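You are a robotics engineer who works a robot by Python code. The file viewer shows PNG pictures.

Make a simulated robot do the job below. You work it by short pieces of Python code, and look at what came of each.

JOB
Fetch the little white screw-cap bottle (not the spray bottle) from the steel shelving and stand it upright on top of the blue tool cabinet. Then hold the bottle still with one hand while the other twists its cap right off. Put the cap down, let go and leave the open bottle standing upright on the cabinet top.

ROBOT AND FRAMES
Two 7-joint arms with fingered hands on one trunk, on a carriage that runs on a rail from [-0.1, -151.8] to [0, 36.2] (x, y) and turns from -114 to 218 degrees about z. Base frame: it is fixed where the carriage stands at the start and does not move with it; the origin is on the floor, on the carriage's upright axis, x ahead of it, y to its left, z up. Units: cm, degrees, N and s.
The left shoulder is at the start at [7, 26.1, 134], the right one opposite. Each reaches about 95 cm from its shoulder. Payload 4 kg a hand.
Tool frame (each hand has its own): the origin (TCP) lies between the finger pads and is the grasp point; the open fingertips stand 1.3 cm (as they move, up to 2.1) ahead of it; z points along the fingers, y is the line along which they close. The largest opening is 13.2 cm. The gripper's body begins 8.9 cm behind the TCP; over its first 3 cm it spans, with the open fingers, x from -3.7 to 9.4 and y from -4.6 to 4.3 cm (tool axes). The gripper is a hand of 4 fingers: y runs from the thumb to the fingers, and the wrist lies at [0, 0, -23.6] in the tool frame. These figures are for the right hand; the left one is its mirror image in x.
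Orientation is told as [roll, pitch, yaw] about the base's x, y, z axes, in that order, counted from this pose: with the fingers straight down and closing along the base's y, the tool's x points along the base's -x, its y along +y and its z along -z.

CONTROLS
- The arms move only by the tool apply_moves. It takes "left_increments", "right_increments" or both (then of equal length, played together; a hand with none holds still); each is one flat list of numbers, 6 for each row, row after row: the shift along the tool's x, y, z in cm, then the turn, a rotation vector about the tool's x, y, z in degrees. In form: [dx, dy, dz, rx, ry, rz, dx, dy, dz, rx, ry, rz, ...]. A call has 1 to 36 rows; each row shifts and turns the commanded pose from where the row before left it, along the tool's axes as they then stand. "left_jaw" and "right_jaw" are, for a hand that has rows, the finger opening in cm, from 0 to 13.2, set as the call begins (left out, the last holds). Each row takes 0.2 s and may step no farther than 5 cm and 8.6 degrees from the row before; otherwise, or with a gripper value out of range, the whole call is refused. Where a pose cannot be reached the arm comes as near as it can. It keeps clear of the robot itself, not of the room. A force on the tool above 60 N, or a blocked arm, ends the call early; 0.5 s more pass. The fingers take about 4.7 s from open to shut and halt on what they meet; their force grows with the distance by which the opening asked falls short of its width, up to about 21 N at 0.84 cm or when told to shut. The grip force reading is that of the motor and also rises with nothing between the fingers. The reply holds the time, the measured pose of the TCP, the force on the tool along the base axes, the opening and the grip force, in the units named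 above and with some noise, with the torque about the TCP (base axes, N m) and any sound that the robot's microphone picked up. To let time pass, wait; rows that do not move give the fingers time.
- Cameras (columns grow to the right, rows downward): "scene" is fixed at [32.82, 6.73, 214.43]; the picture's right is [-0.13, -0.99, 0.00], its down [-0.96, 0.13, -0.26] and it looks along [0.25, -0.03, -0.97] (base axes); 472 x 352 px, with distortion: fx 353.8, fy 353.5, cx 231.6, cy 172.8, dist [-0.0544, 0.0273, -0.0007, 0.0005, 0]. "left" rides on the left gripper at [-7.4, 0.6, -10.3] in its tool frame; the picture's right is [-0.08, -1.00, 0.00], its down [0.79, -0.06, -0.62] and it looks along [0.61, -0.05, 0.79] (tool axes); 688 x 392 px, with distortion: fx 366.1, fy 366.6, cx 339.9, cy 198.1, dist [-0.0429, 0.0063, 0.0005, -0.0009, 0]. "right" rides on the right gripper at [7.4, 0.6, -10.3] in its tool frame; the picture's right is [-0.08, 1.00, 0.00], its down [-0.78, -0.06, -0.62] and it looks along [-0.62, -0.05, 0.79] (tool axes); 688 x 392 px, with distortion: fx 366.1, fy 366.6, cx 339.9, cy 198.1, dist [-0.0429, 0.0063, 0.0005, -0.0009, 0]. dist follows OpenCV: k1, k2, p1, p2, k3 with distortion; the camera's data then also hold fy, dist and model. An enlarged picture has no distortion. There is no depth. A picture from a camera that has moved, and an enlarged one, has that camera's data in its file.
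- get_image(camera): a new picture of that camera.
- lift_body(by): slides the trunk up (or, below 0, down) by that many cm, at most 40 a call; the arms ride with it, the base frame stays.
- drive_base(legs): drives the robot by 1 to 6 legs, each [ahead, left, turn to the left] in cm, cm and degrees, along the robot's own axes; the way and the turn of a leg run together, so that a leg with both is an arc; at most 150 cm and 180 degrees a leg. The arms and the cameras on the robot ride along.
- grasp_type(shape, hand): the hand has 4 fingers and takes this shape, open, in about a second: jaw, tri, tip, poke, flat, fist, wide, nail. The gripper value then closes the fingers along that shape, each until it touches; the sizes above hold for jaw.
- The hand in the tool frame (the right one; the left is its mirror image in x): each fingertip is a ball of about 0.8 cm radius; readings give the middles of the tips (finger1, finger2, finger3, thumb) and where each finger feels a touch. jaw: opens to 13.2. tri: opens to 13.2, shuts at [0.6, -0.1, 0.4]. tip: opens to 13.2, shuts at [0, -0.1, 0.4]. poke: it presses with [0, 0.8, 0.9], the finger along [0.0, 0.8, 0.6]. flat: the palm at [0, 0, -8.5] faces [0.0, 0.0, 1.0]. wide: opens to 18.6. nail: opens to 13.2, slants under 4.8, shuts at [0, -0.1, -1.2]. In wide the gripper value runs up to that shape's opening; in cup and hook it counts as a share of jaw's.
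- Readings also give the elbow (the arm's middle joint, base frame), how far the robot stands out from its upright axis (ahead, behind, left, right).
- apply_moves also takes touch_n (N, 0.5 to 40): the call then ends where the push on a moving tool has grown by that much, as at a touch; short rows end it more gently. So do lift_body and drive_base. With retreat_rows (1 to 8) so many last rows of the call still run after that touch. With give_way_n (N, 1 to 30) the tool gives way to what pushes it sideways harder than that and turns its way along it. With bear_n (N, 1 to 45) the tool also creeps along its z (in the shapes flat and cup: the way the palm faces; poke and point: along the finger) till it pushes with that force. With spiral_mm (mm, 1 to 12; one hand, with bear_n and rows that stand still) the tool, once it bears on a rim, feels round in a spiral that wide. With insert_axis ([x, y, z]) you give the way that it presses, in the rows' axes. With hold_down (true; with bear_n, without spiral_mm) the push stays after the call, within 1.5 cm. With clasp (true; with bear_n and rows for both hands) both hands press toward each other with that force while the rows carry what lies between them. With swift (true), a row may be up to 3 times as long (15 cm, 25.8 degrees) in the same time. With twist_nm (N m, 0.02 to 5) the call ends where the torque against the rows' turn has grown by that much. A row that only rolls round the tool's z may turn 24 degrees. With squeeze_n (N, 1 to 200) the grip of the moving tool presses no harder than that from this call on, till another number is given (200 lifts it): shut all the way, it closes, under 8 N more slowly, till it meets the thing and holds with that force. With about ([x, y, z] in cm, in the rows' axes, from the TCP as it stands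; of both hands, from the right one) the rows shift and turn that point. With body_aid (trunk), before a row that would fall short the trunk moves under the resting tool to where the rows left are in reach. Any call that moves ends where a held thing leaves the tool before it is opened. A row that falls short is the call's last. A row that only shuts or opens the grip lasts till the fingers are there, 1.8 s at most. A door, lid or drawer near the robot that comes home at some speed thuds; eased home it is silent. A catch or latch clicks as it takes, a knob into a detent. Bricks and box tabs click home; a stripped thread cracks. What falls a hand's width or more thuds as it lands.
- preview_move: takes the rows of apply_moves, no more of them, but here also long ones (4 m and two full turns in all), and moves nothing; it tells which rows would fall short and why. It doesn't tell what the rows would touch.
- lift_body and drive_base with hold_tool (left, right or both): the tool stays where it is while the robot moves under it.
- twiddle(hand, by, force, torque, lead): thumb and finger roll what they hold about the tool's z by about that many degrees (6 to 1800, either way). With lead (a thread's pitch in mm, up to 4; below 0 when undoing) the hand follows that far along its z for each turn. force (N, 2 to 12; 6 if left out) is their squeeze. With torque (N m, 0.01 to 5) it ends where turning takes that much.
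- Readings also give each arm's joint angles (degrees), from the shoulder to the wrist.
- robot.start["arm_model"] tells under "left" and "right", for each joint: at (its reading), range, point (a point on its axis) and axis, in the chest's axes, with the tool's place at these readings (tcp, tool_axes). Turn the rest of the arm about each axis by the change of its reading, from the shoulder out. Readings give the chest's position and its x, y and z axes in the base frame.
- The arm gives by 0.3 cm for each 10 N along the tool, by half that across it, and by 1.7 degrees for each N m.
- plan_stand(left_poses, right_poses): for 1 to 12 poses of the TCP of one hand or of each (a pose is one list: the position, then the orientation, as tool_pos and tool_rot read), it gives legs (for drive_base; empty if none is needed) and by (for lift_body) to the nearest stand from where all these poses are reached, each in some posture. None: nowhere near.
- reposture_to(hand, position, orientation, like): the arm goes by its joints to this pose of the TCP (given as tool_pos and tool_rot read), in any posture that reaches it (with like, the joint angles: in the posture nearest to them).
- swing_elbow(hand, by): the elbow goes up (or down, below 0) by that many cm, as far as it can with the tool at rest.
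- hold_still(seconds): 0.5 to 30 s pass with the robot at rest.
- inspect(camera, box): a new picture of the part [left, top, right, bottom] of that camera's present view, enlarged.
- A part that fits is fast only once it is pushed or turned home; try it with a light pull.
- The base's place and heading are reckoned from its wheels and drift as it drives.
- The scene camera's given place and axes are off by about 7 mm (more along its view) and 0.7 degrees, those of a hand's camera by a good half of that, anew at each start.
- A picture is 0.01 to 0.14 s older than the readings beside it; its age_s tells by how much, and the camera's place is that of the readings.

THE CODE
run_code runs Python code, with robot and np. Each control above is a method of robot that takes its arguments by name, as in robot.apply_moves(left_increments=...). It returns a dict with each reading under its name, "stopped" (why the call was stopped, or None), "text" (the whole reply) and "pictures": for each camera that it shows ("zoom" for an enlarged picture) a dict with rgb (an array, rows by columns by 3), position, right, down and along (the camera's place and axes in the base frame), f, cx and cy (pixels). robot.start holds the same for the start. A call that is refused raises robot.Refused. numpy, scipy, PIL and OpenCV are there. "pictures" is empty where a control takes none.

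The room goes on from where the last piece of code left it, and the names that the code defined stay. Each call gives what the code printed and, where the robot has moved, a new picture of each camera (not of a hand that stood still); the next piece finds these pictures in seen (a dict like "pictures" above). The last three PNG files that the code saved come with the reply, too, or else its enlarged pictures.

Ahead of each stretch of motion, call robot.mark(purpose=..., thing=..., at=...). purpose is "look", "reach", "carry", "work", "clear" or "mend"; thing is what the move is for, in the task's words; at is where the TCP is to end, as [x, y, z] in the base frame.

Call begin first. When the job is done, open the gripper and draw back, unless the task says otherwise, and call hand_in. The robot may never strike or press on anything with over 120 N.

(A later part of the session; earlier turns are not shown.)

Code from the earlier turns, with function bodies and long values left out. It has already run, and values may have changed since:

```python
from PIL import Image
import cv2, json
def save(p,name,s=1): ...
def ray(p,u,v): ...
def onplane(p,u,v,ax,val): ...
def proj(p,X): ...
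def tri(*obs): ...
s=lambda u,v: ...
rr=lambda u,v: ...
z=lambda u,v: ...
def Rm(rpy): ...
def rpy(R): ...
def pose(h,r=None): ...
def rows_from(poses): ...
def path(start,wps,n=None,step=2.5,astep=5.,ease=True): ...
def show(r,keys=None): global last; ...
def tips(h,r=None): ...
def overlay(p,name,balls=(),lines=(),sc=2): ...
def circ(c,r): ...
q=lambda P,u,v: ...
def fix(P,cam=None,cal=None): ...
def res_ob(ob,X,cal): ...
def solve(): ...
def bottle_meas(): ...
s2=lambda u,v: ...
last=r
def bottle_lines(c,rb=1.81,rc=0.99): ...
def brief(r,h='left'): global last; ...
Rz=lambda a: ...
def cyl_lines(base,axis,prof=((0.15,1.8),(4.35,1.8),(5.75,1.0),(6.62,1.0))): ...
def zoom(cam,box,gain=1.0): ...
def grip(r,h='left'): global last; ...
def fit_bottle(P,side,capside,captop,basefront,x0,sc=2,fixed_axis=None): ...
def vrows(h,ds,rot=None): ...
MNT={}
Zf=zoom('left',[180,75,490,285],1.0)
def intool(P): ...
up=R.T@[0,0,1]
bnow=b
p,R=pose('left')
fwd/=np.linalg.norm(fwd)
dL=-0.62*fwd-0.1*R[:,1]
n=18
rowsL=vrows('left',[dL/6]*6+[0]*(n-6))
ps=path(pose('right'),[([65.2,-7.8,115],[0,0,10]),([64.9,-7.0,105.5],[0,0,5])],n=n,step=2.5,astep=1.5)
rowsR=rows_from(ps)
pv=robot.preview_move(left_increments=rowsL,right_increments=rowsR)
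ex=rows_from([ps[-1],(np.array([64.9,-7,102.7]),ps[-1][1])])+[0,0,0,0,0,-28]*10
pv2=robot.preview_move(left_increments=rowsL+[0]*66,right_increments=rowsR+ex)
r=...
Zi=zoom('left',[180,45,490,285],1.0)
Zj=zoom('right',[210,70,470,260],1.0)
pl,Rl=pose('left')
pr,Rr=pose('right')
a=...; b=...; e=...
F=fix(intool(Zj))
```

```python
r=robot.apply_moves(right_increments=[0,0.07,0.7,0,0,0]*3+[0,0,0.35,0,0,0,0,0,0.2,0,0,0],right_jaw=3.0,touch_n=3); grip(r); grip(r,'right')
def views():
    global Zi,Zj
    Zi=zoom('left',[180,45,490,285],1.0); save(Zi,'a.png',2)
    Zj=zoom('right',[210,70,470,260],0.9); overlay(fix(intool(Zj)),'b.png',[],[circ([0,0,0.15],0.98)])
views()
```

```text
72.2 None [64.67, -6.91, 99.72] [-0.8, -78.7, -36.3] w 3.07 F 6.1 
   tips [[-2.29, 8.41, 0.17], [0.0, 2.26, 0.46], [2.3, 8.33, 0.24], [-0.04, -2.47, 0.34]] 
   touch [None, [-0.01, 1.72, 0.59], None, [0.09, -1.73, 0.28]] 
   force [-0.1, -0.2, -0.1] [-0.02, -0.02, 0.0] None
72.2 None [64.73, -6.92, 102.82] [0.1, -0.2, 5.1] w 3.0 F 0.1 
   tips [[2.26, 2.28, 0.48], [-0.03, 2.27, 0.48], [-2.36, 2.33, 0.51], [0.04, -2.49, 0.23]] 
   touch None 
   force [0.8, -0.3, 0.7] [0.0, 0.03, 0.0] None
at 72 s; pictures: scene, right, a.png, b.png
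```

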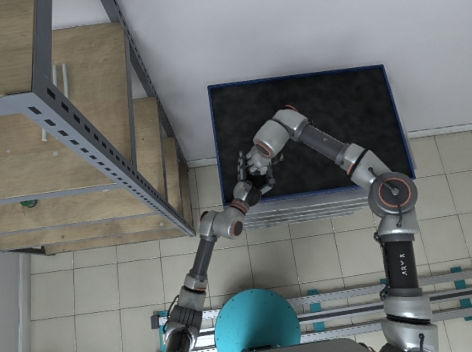

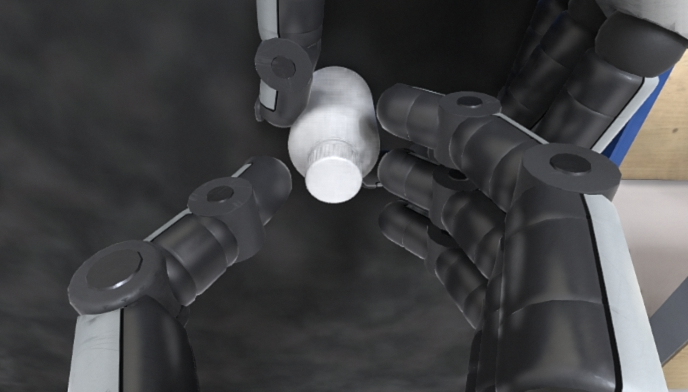

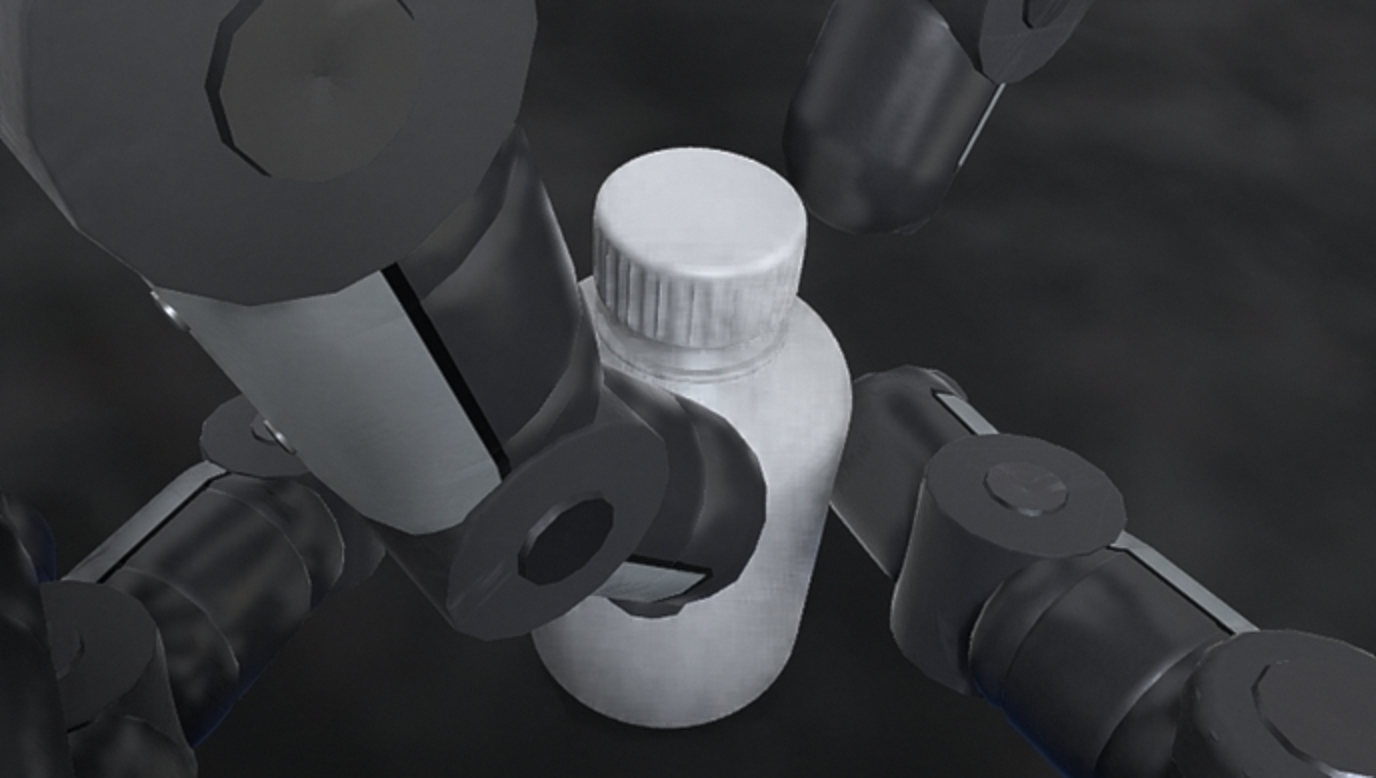

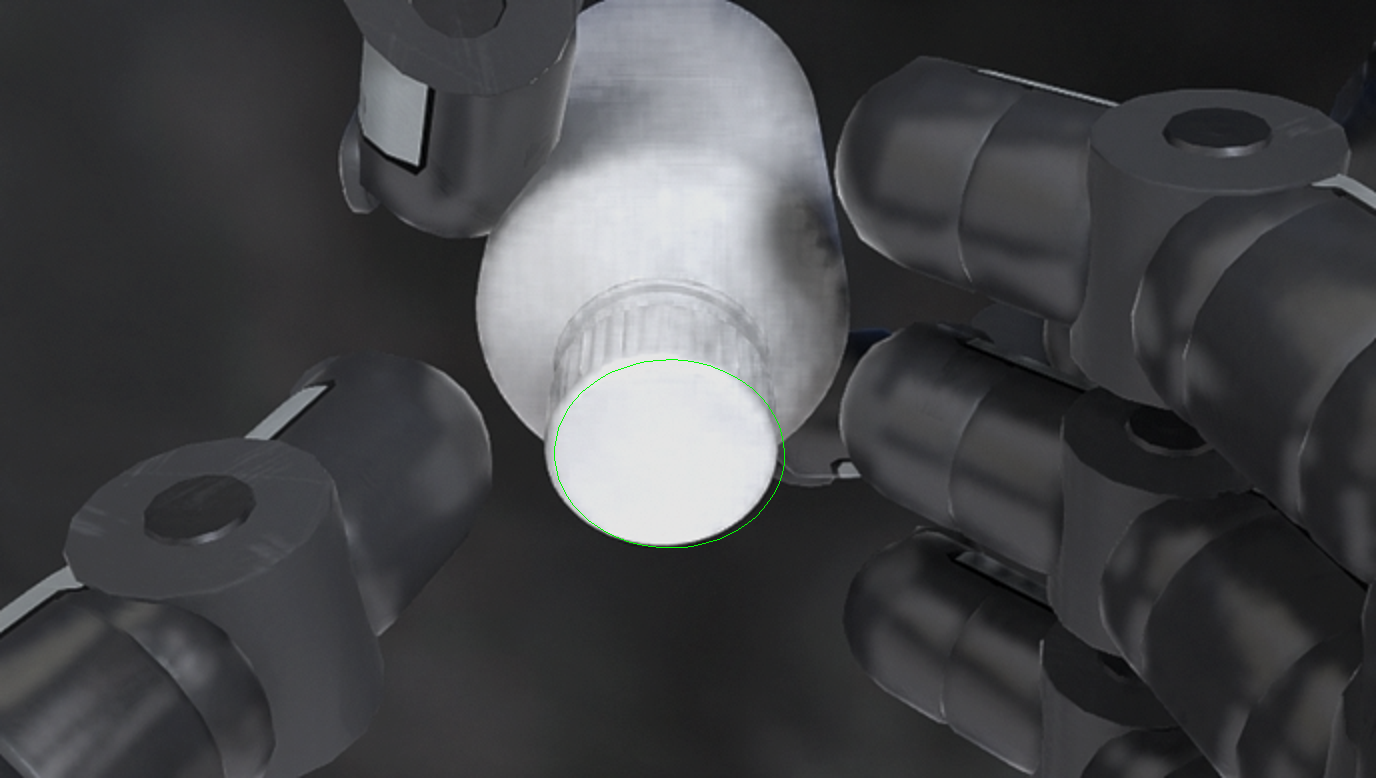

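```python
r=robot.apply_moves(right_increments=[0,-0.04,0.13,0,0,0]+[0]*6*8,right_jaw=0,squeeze_n=7); grip(r); grip(r,'right')
views()
```

```text
74.3 None [64.66, -6.88, 99.73] [-1.1, -78.6, -36.1] w 3.04 F 5.8 
   tips [[-2.29, 8.41, 0.17], [0.0, 2.26, 0.46], [2.3, 8.33, 0.24], [-0.04, -2.47, 0.34]] 
   touch [None, [0.04, 1.68, 0.57], None, [0.02, -1.85, 0.29]] 
   force [-0.05, 0.1, 0.27] [-0.03, 0.0, 0.03] None
74.3 None [64.82, -7.03, 102.75] [0.1, -0.2, 5.1] w 1.15 F 6.6 
   tips [[2.35, 0.53, 0.44], [-0.07, 1.69, 0.54], [-2.26, 0.52, 0.43], [-0.01, -1.65, 0.4]] 
   touch [None, [0.11, 1.12, 0.49], None, [-0.1, -0.88, 0.41]] 
   force [-0.05, -0.34, 0.08] [0.01, 0.0, 0.01] None
at 74 s; pictures: scene, right, a.png, b.png
```

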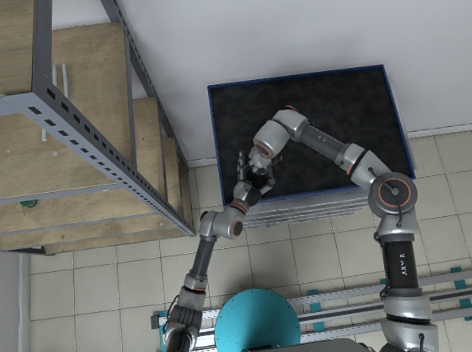

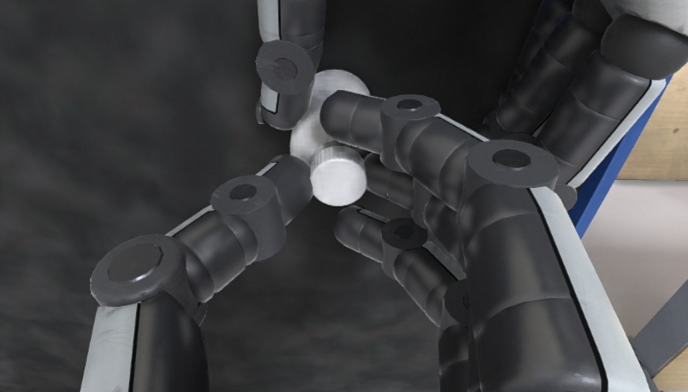

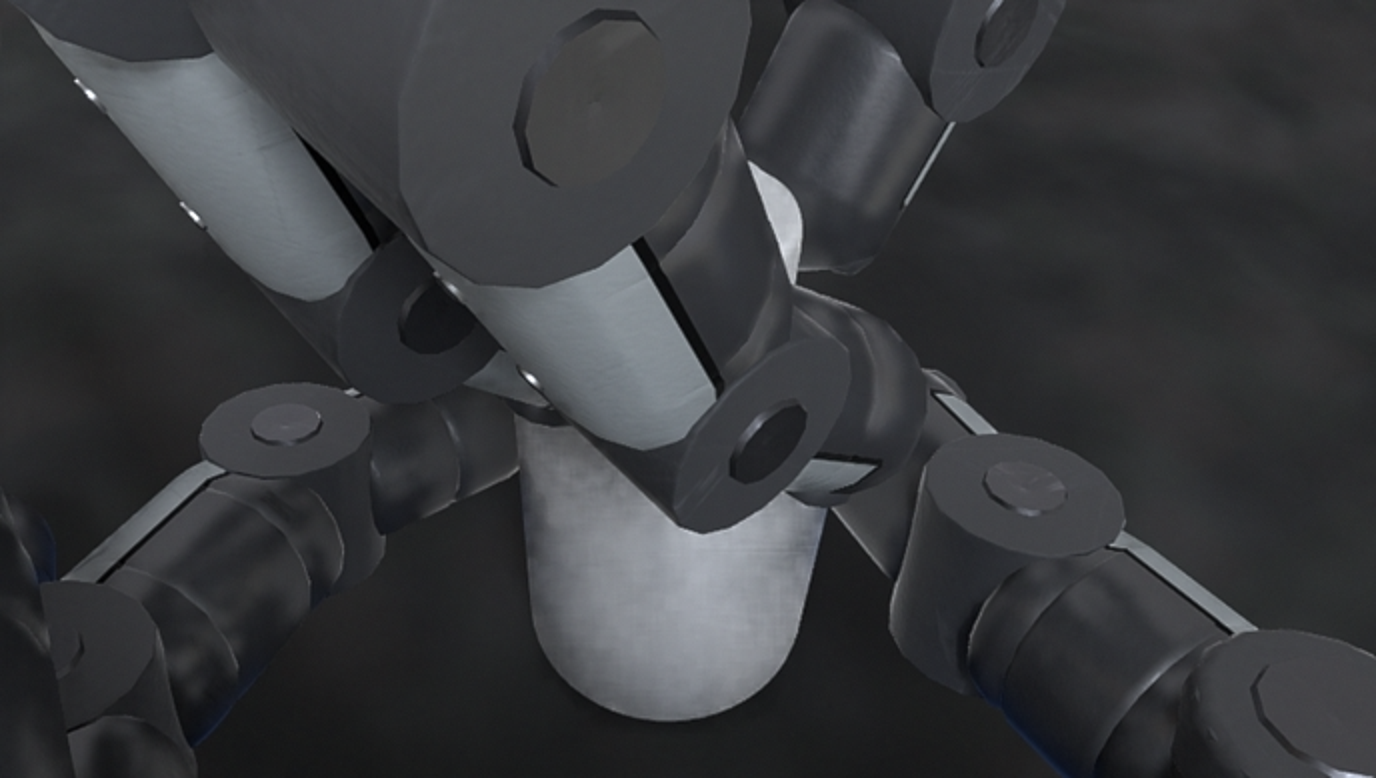

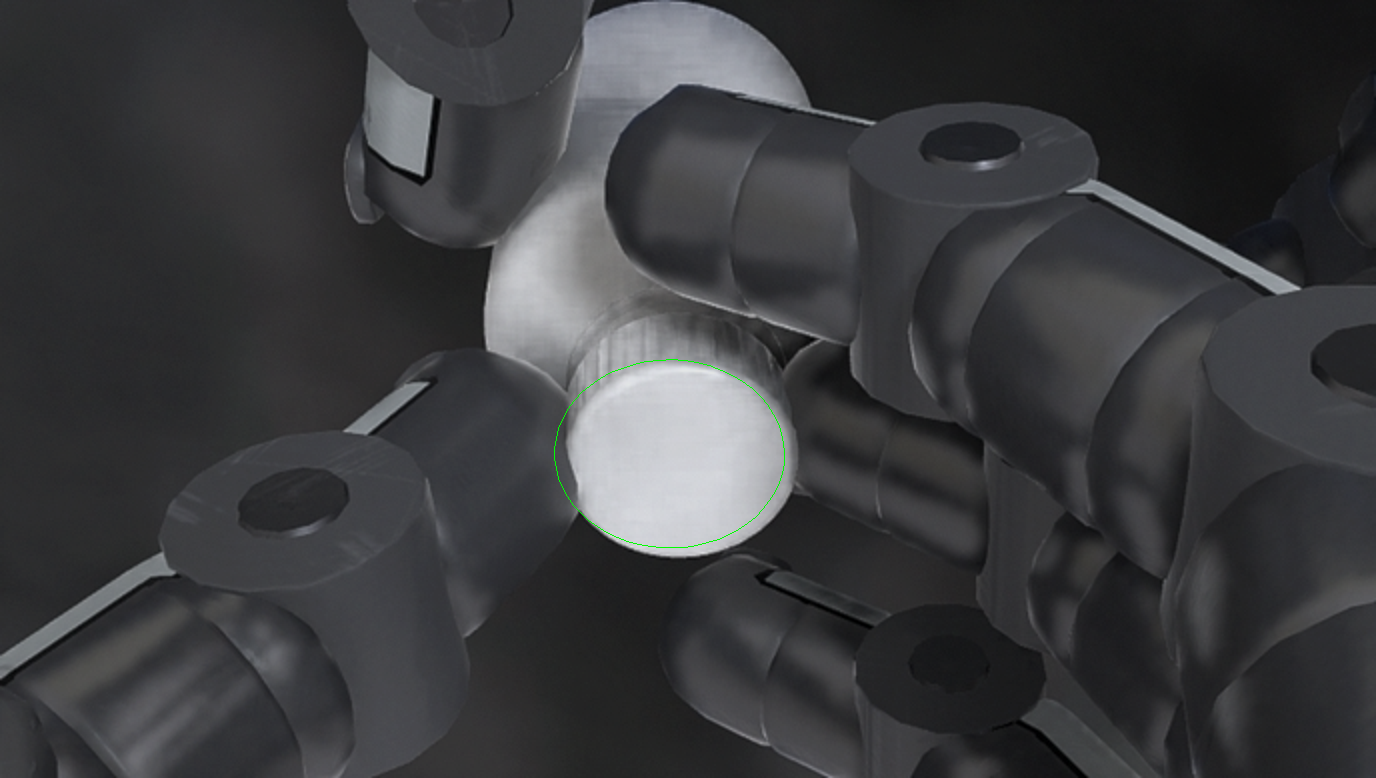

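```python
robot.mark(purpose='work',thing='bottle cap',at=[64.8,-7.0,102.9])
Zj0=Zj;Zi0=Zi
C0=zoom('right',[295,130,385,215],0.9)
B0=zoom('left',[270,190,400,275],1.0)
r=robot.apply_moves(right_increments=[0,0,0,0,0,-5]*5,about=[0,0.08,0],twist_nm=0.25); grip(r); grip(r,'right')
views()
C1=zoom('right',[295,130,385,215],0.9);B1=zoom('left',[270,190,400,275],1.0)
def enh(P):
    g=cv2.cvtColor(P['rgb'],cv2.COLOR_RGB2GRAY).astype(float); return np.clip(0.6*g+30+5*(cv2.GaussianBlur(g,(0,0),0.8)-cv2.GaussianBlur(g,(0,0),6)),0,255).astype('uint8')
Image.fromarray(np.vstack([np.hstack([enh(C0),enh(C1)]),np.hstack([enh(B0),enh(B1)])])).save('c.png')
```

```text
75.6 None [64.52, -6.78, 99.6] [-0.8, -78.6, -36.1] w 3.08 F 6.0 
   tips [[-2.29, 8.41, 0.17], [0.0, 2.26, 0.46], [2.3, 8.33, 0.24], [-0.04, -2.47, 0.34]] 
   touch [None, [0.01, 1.77, 0.6], None, [-0.03, -1.83, 0.37]] 
   force [-0.1, 0.5, 2.5] [0.02, 0.03, 0.02] None
75.6 None [64.72, -7.08, 102.77] [0.3, 0.0, 29.9] w 1.05 F 6.7 
   tips [[2.35, 0.53, 0.44], [0.05, 1.64, 0.59], [-2.26, 0.52, 0.43], [-0.01, -1.65, 0.4]] 
   touch [None, [-0.08, 0.93, 0.49], None, [-0.04, -0.84, 0.31]] 
   force [0.1, -0.4, 0.4] [0.0, -0.01, -0.05] None
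at 76 s; pictures: scene, right, a.png, b.png, c.png
```

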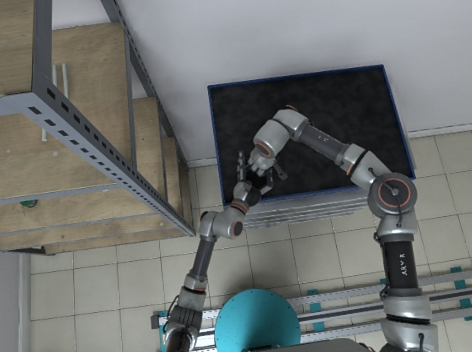

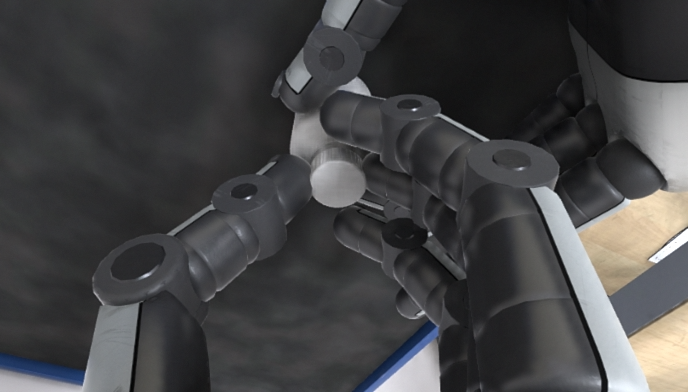

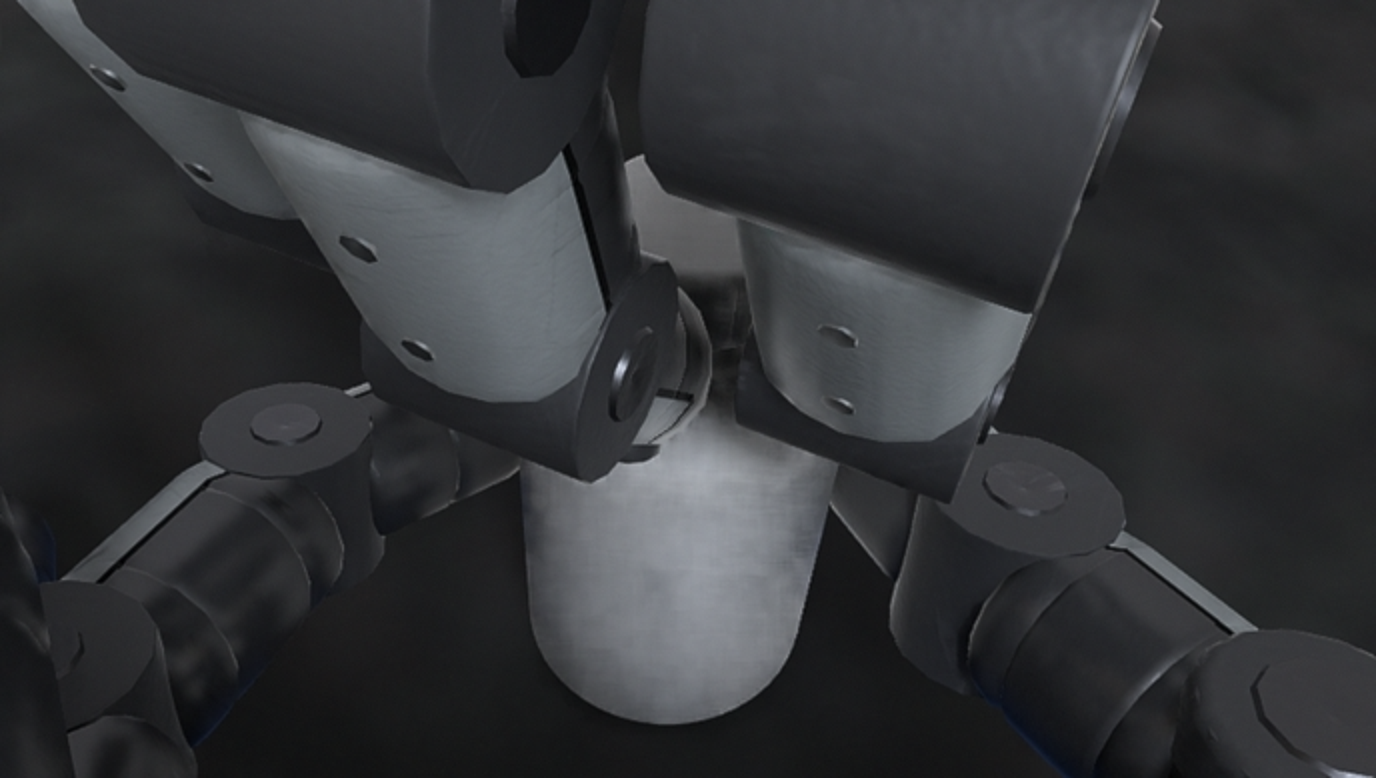

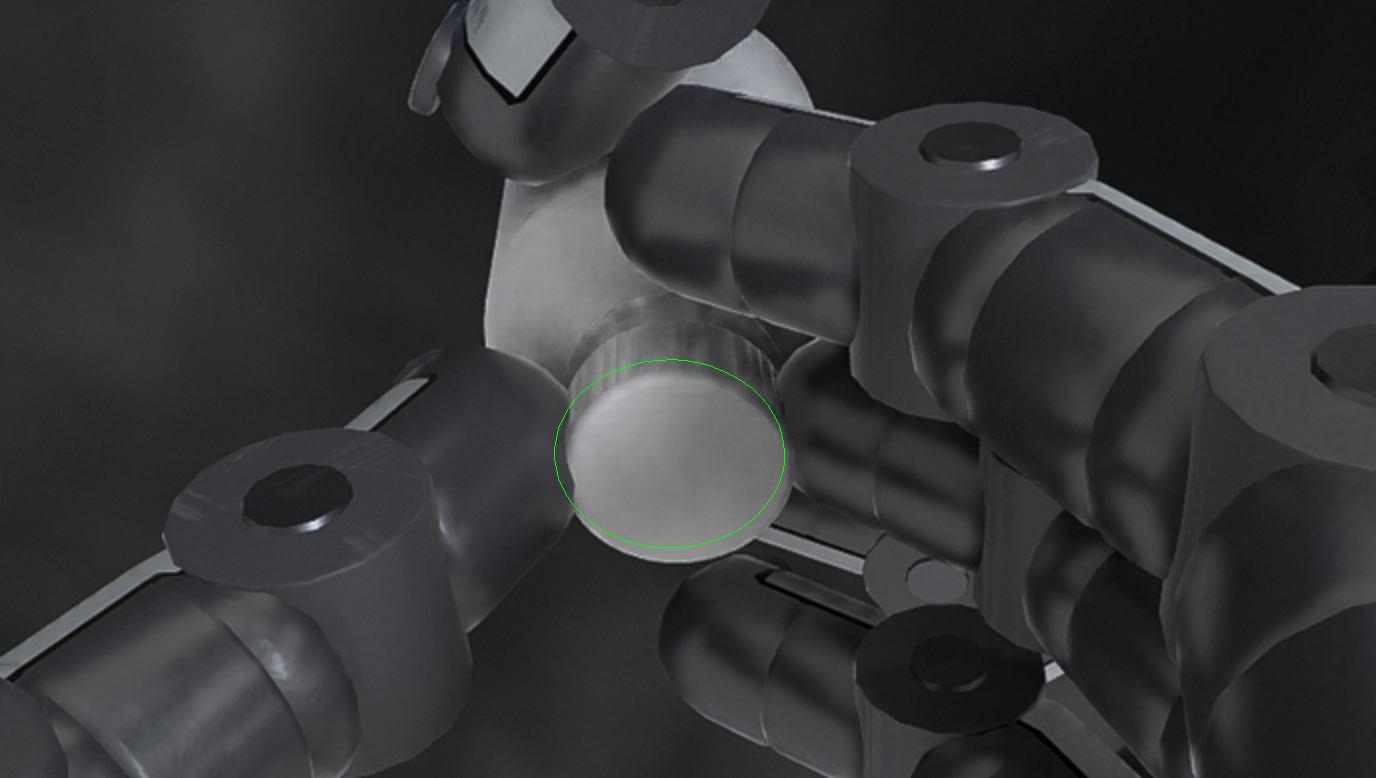

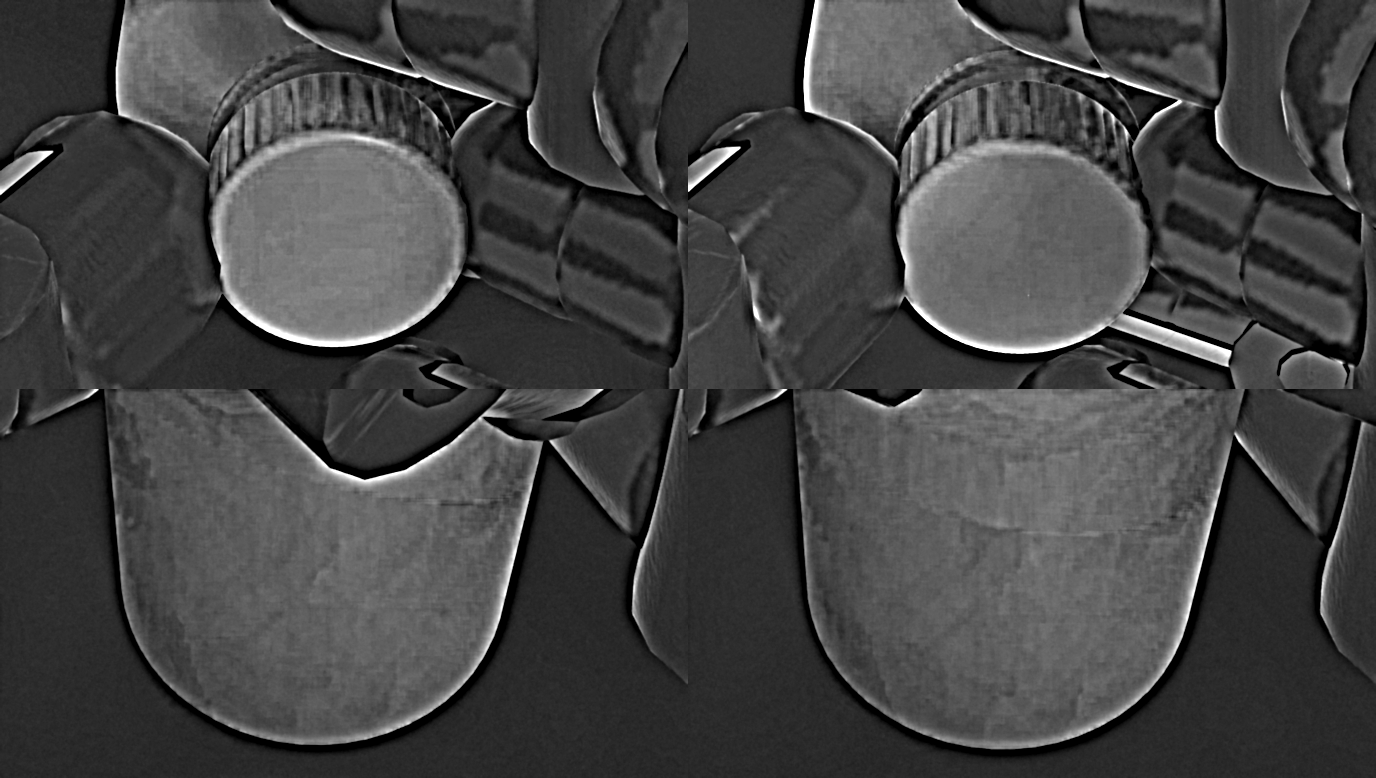

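```python
def bp(P,s1=4,s2=22,k=14):
    g=cv2.cvtColor(P['rgb'],cv2.COLOR_RGB2GRAY).astype(float); m=(g>60).astype(float)
    m=cv2.erode(m,np.ones((7,7)))
    f=lambda s_:cv2.GaussianBlur(g*m,(0,0),s_)/(cv2.GaussianBlur(m,(0,0),s_)+1e-6)
    return (np.clip(128+k*(f(s1)-f(s2)),0,255)*m).astype('uint8')
Image.fromarray(np.vstack([np.hstack([bp(C0,1.2,8,8),bp(C1,1.2,8,8)]),np.hstack([bp(B0),bp(B1)])])).save('c.png')
```

```text
at 76 s; pictures: c.png
```

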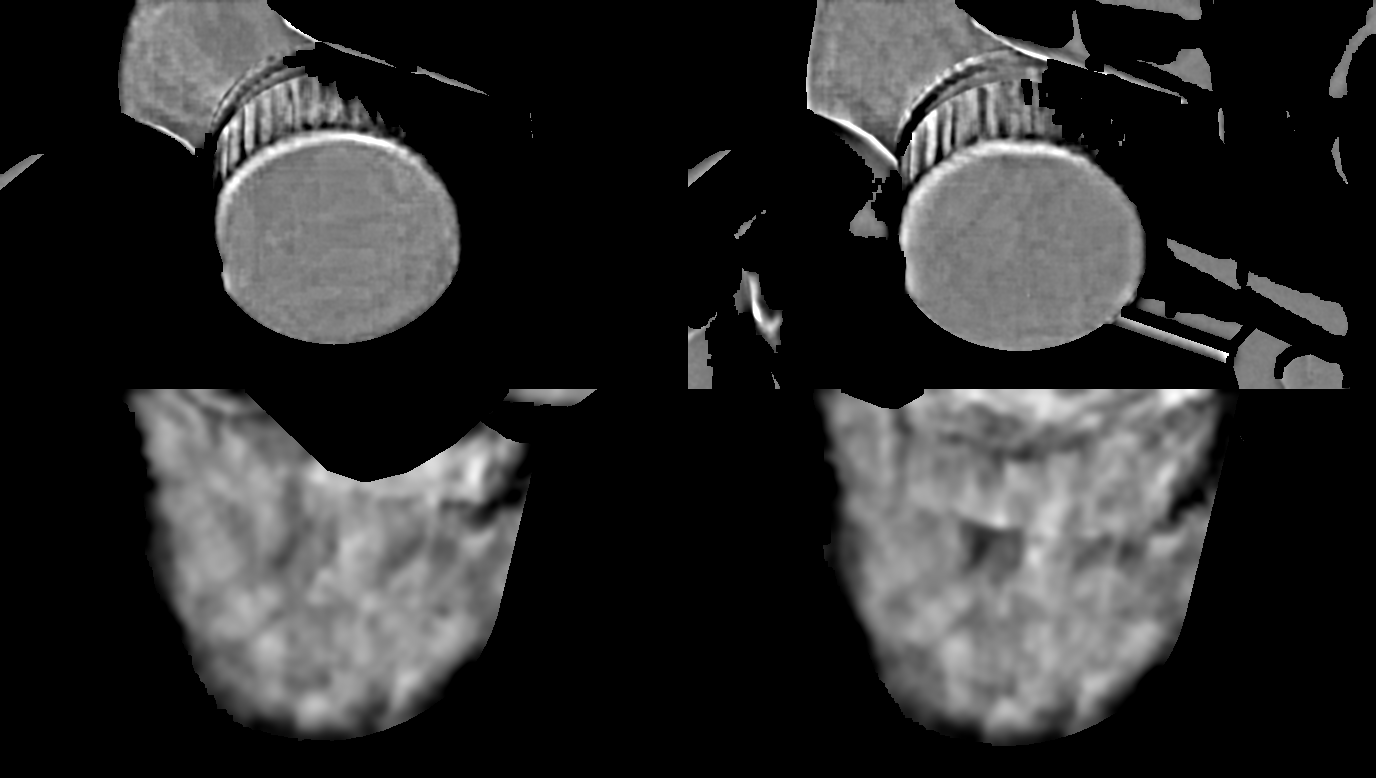

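```python
def twist(angs,lead=0.25): 
    out=[]
    for a in angs: out+=[0,0,-lead*a/360,0,0,-a]
    return out
r=robot.apply_moves(right_increments=twist([6,10]+[12]*11+[8,4]),about=[-0.03,0.03,0],twist_nm=0.25); grip(r); grip(r,'right')
views()
```

```text
79.1 None [64.54, -6.61, 99.53] [-1.0, -78.4, -35.8] w 3.04 F 5.7 
   tips [[-2.29, 8.41, 0.17], [-0.02, 2.41, 0.45], [2.3, 8.33, 0.24], [-0.03, -2.53, 0.45]] 
   touch [None, [-0.11, 1.76, 0.5], None, [0.15, -1.68, 0.54]] 
   force [-0.1, 2.5, 0.4] [-0.04, 0.05, 0.1] None
79.1 None [64.81, -6.98, 102.92] [0.0, -0.1, -169.7] w 0.78 F 6.8 
   tips [[2.3, 0.71, 0.52], [-0.05, 1.35, 0.57], [-2.25, 0.27, 0.46], [-0.05, -1.4, 0.31]] 
   touch [[1.8, 0.32, 0.51], [0.29, 0.84, 0.55], None, [0.37, -0.76, 0.38]] 
   force [-1.2, -3.1, 0.5] [-0.04, -0.02, -0.1] None
at 79 s; pictures: scene, right, a.png, b.png
```

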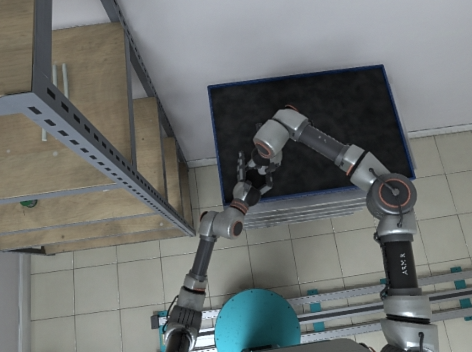

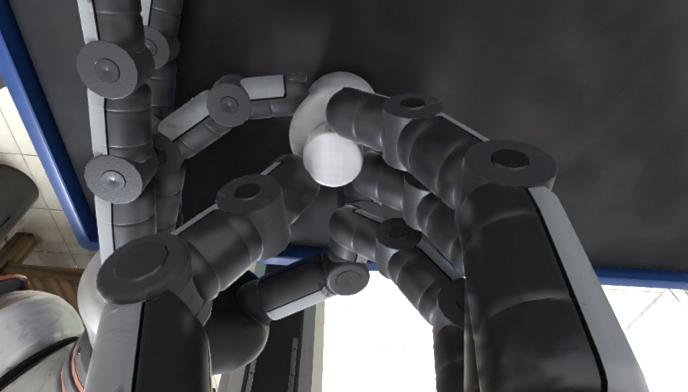

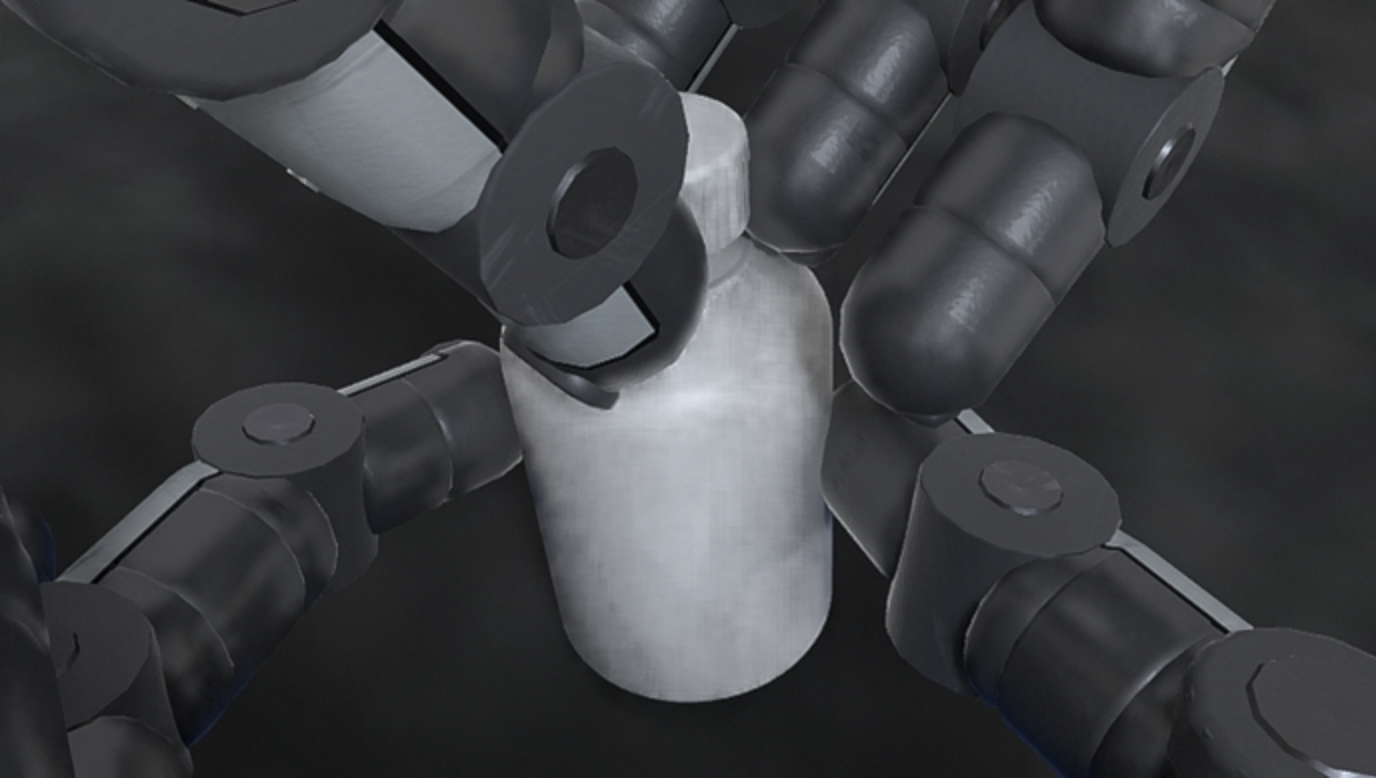

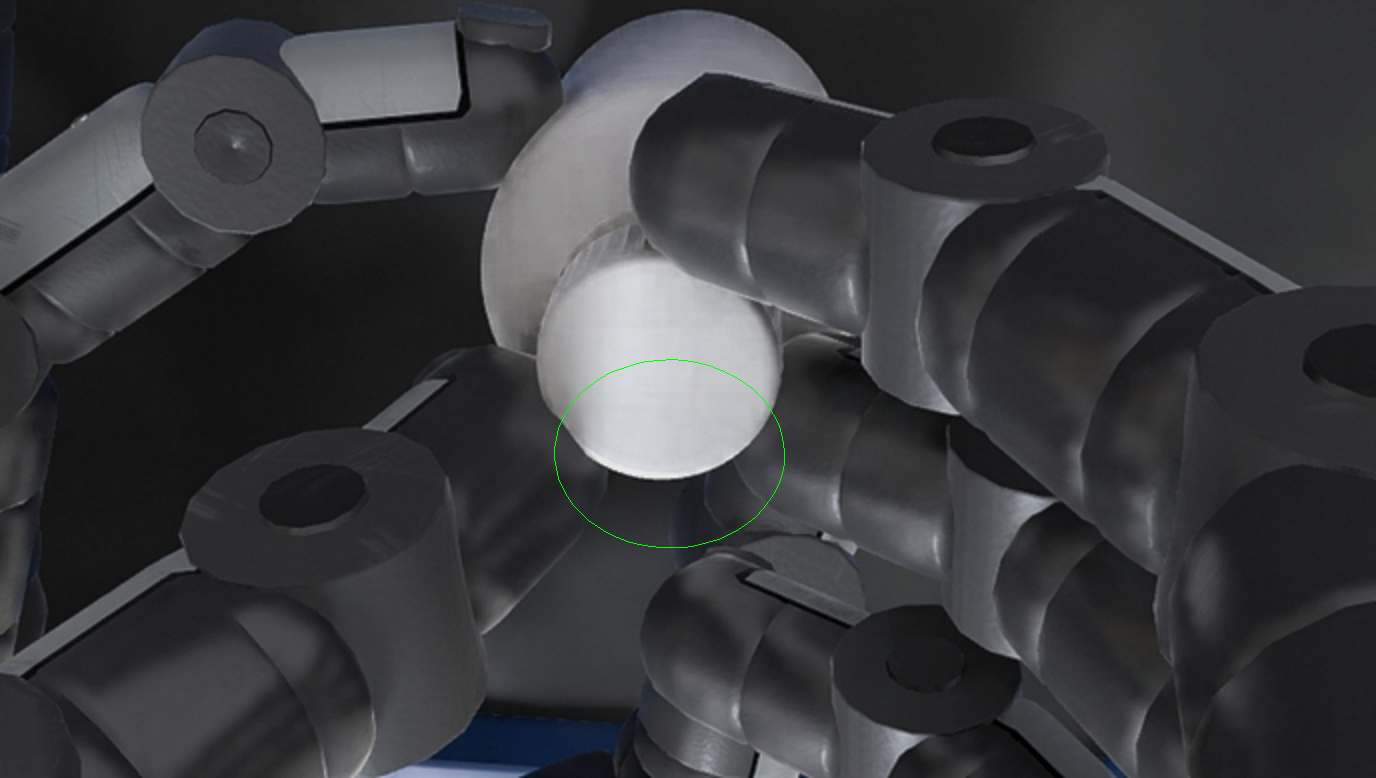

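```python
pl,Rl=pose('left');pr,Rr=pose('right')
b,a,e=fit_bottle(intool(Zi),[(503,360),(535,500),(562,620),(833,330),(832,540),(831,600)],[],[],[(690,702),(610,680),(780,676)],(bnow,Rl.T@[0,0,1]))
print(b,a,'at x=0',b+a*(b[0]/-a[0]),e); bw=pl+Rl@b; aw=Rl@a; print('world',bw,aw,np.degrees(np.arccos(aw[2])),'cap',bw+6.2*aw,'in right',Rr.T@(bw+6.6*aw-pr))
prof=((0.1,1.76),(4.35,1.8),(5.4,0.98),(5.75,1.0),(6.6,0.98))
overlay(fix(intool(Zi)),'a.png',[],cyl_lines(b,a,prof))
overlay(fix(intool(Zf)),'b.png',[],cyl_lines(bnow,up,prof))
F=fix(intool(Zj))
for zz in (0,0.15,0.3): print(onplane(*q(F,660,367),2,zz))
```

```text
[ 3.22 -0.45  1.17] [-0.99  0.15 -0.08] at x=0 [0.   0.03 0.9 ] [ 0.01  0.02 -0.   -0.    0.01 -0.    0.   -0.    0.   -0.01  0.01]
world [64.67 -7.28 96.14] [0.18 0.05 0.98] 10.956759279318545 cap [ 65.8   -6.96 102.23] in right [1.05 0.15 0.3 ]
[1.01 0.01 0.  ]
[0.92 0.   0.15]
[ 0.82 -0.01  0.3 ]
at 79 s; pictures: a.png, b.png
```

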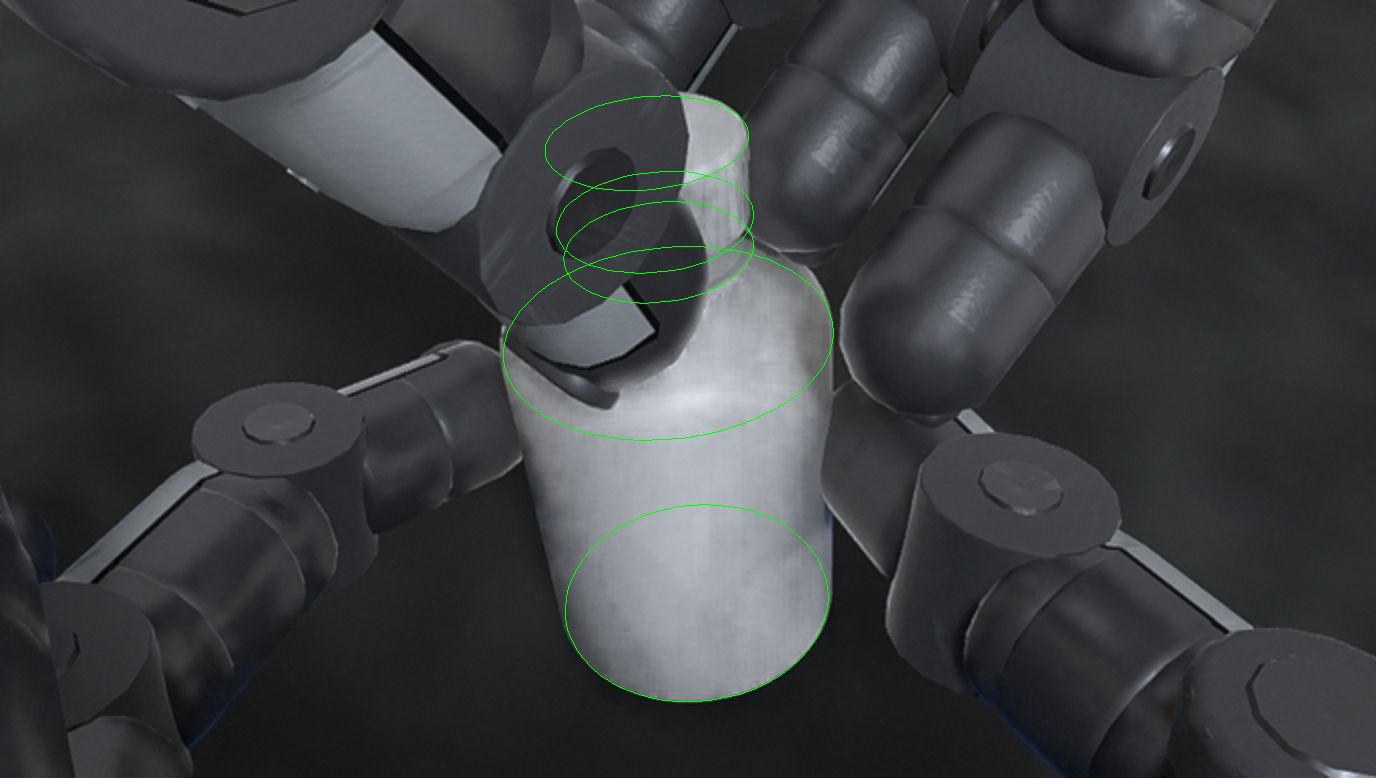

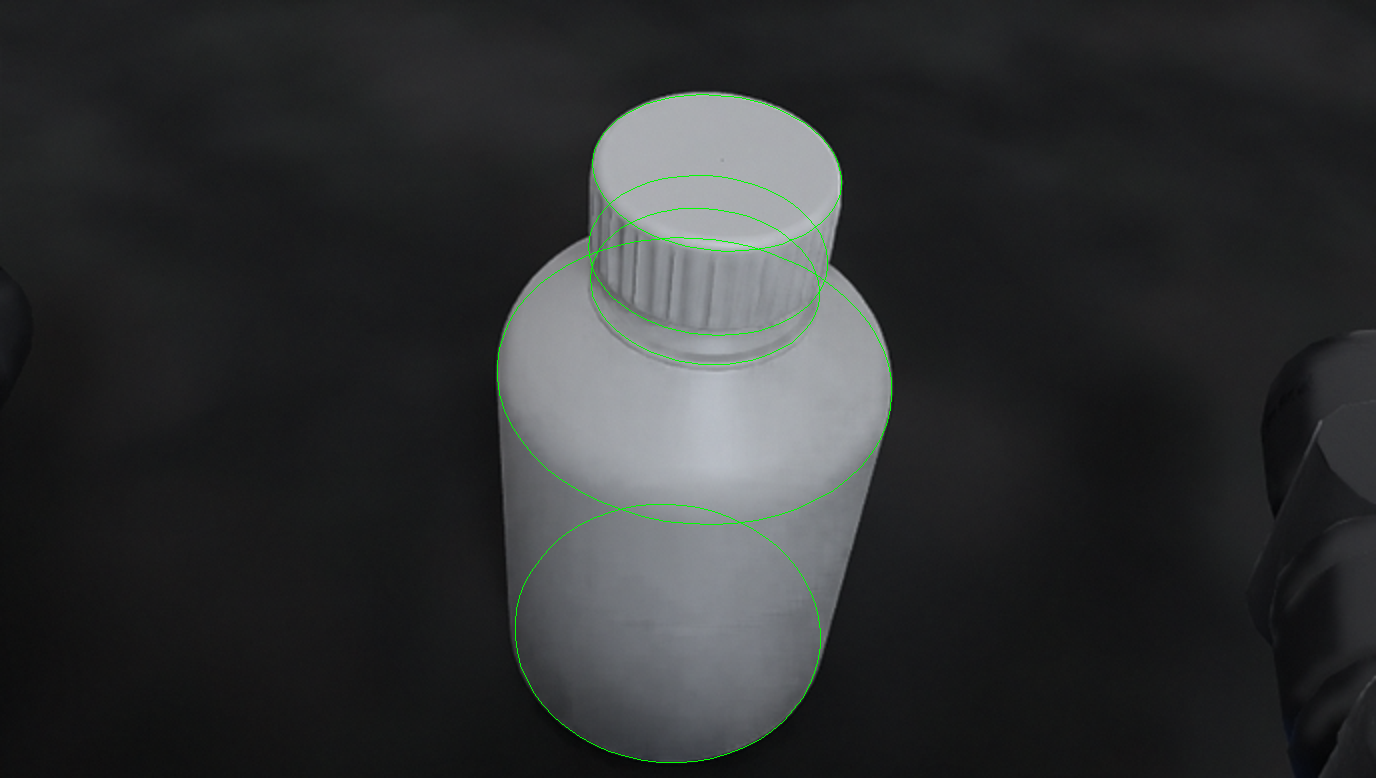

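```python
robot.mark(purpose='mend',thing='bottle and its cap (grips slipped)',at=[63.85,-7.4,102.65])
r=robot.apply_moves(left_increments=[0]*6*6,right_increments=[-0.15,0,0,0,0,0]*3+[-0.17,0.08,0.09,0,0,0]*3,left_jaw=4.8,right_jaw=3.0); grip(r); grip(r,'right')
def views(cx=0.85):
    global Zi,Zj
    Zi=zoom('left',[180,45,490,285],1.0); save(Zi,'a.png',2)
    Zj=zoom('right',[210,70,470,260],0.9); overlay(fix(intool(Zj)),'b.png',[],[circ([cx,0,0.0],0.98)])
views()
```

```text
80.8 None [64.54, -6.68, 99.6] [-0.7, -78.7, -36.4] w 4.79 F 0.0 
   tips [[-2.28, 9.96, -1.0], [0.01, 3.23, 0.45], [2.34, 10.21, -1.14], [0.0, -3.3, 0.43]] 
   touch None 
   force [-0.6, -0.4, -0.5] [-0.02, -0.01, -0.02] None
80.8 None [63.88, -7.32, 102.51] [-0.2, -0.1, -169.8] w 3.12 F 0.0 
   tips [[2.3, 2.32, 0.45], [-0.09, 2.42, 0.45], [-2.22, 2.28, 0.47], [0.03, -2.38, 0.34]] 
   touch None 
   force [1.2, -0.8, 0.2] [0.01, 0.01, 0.02] None
at 81 s; pictures: scene, right, left, a.png, b.png
```

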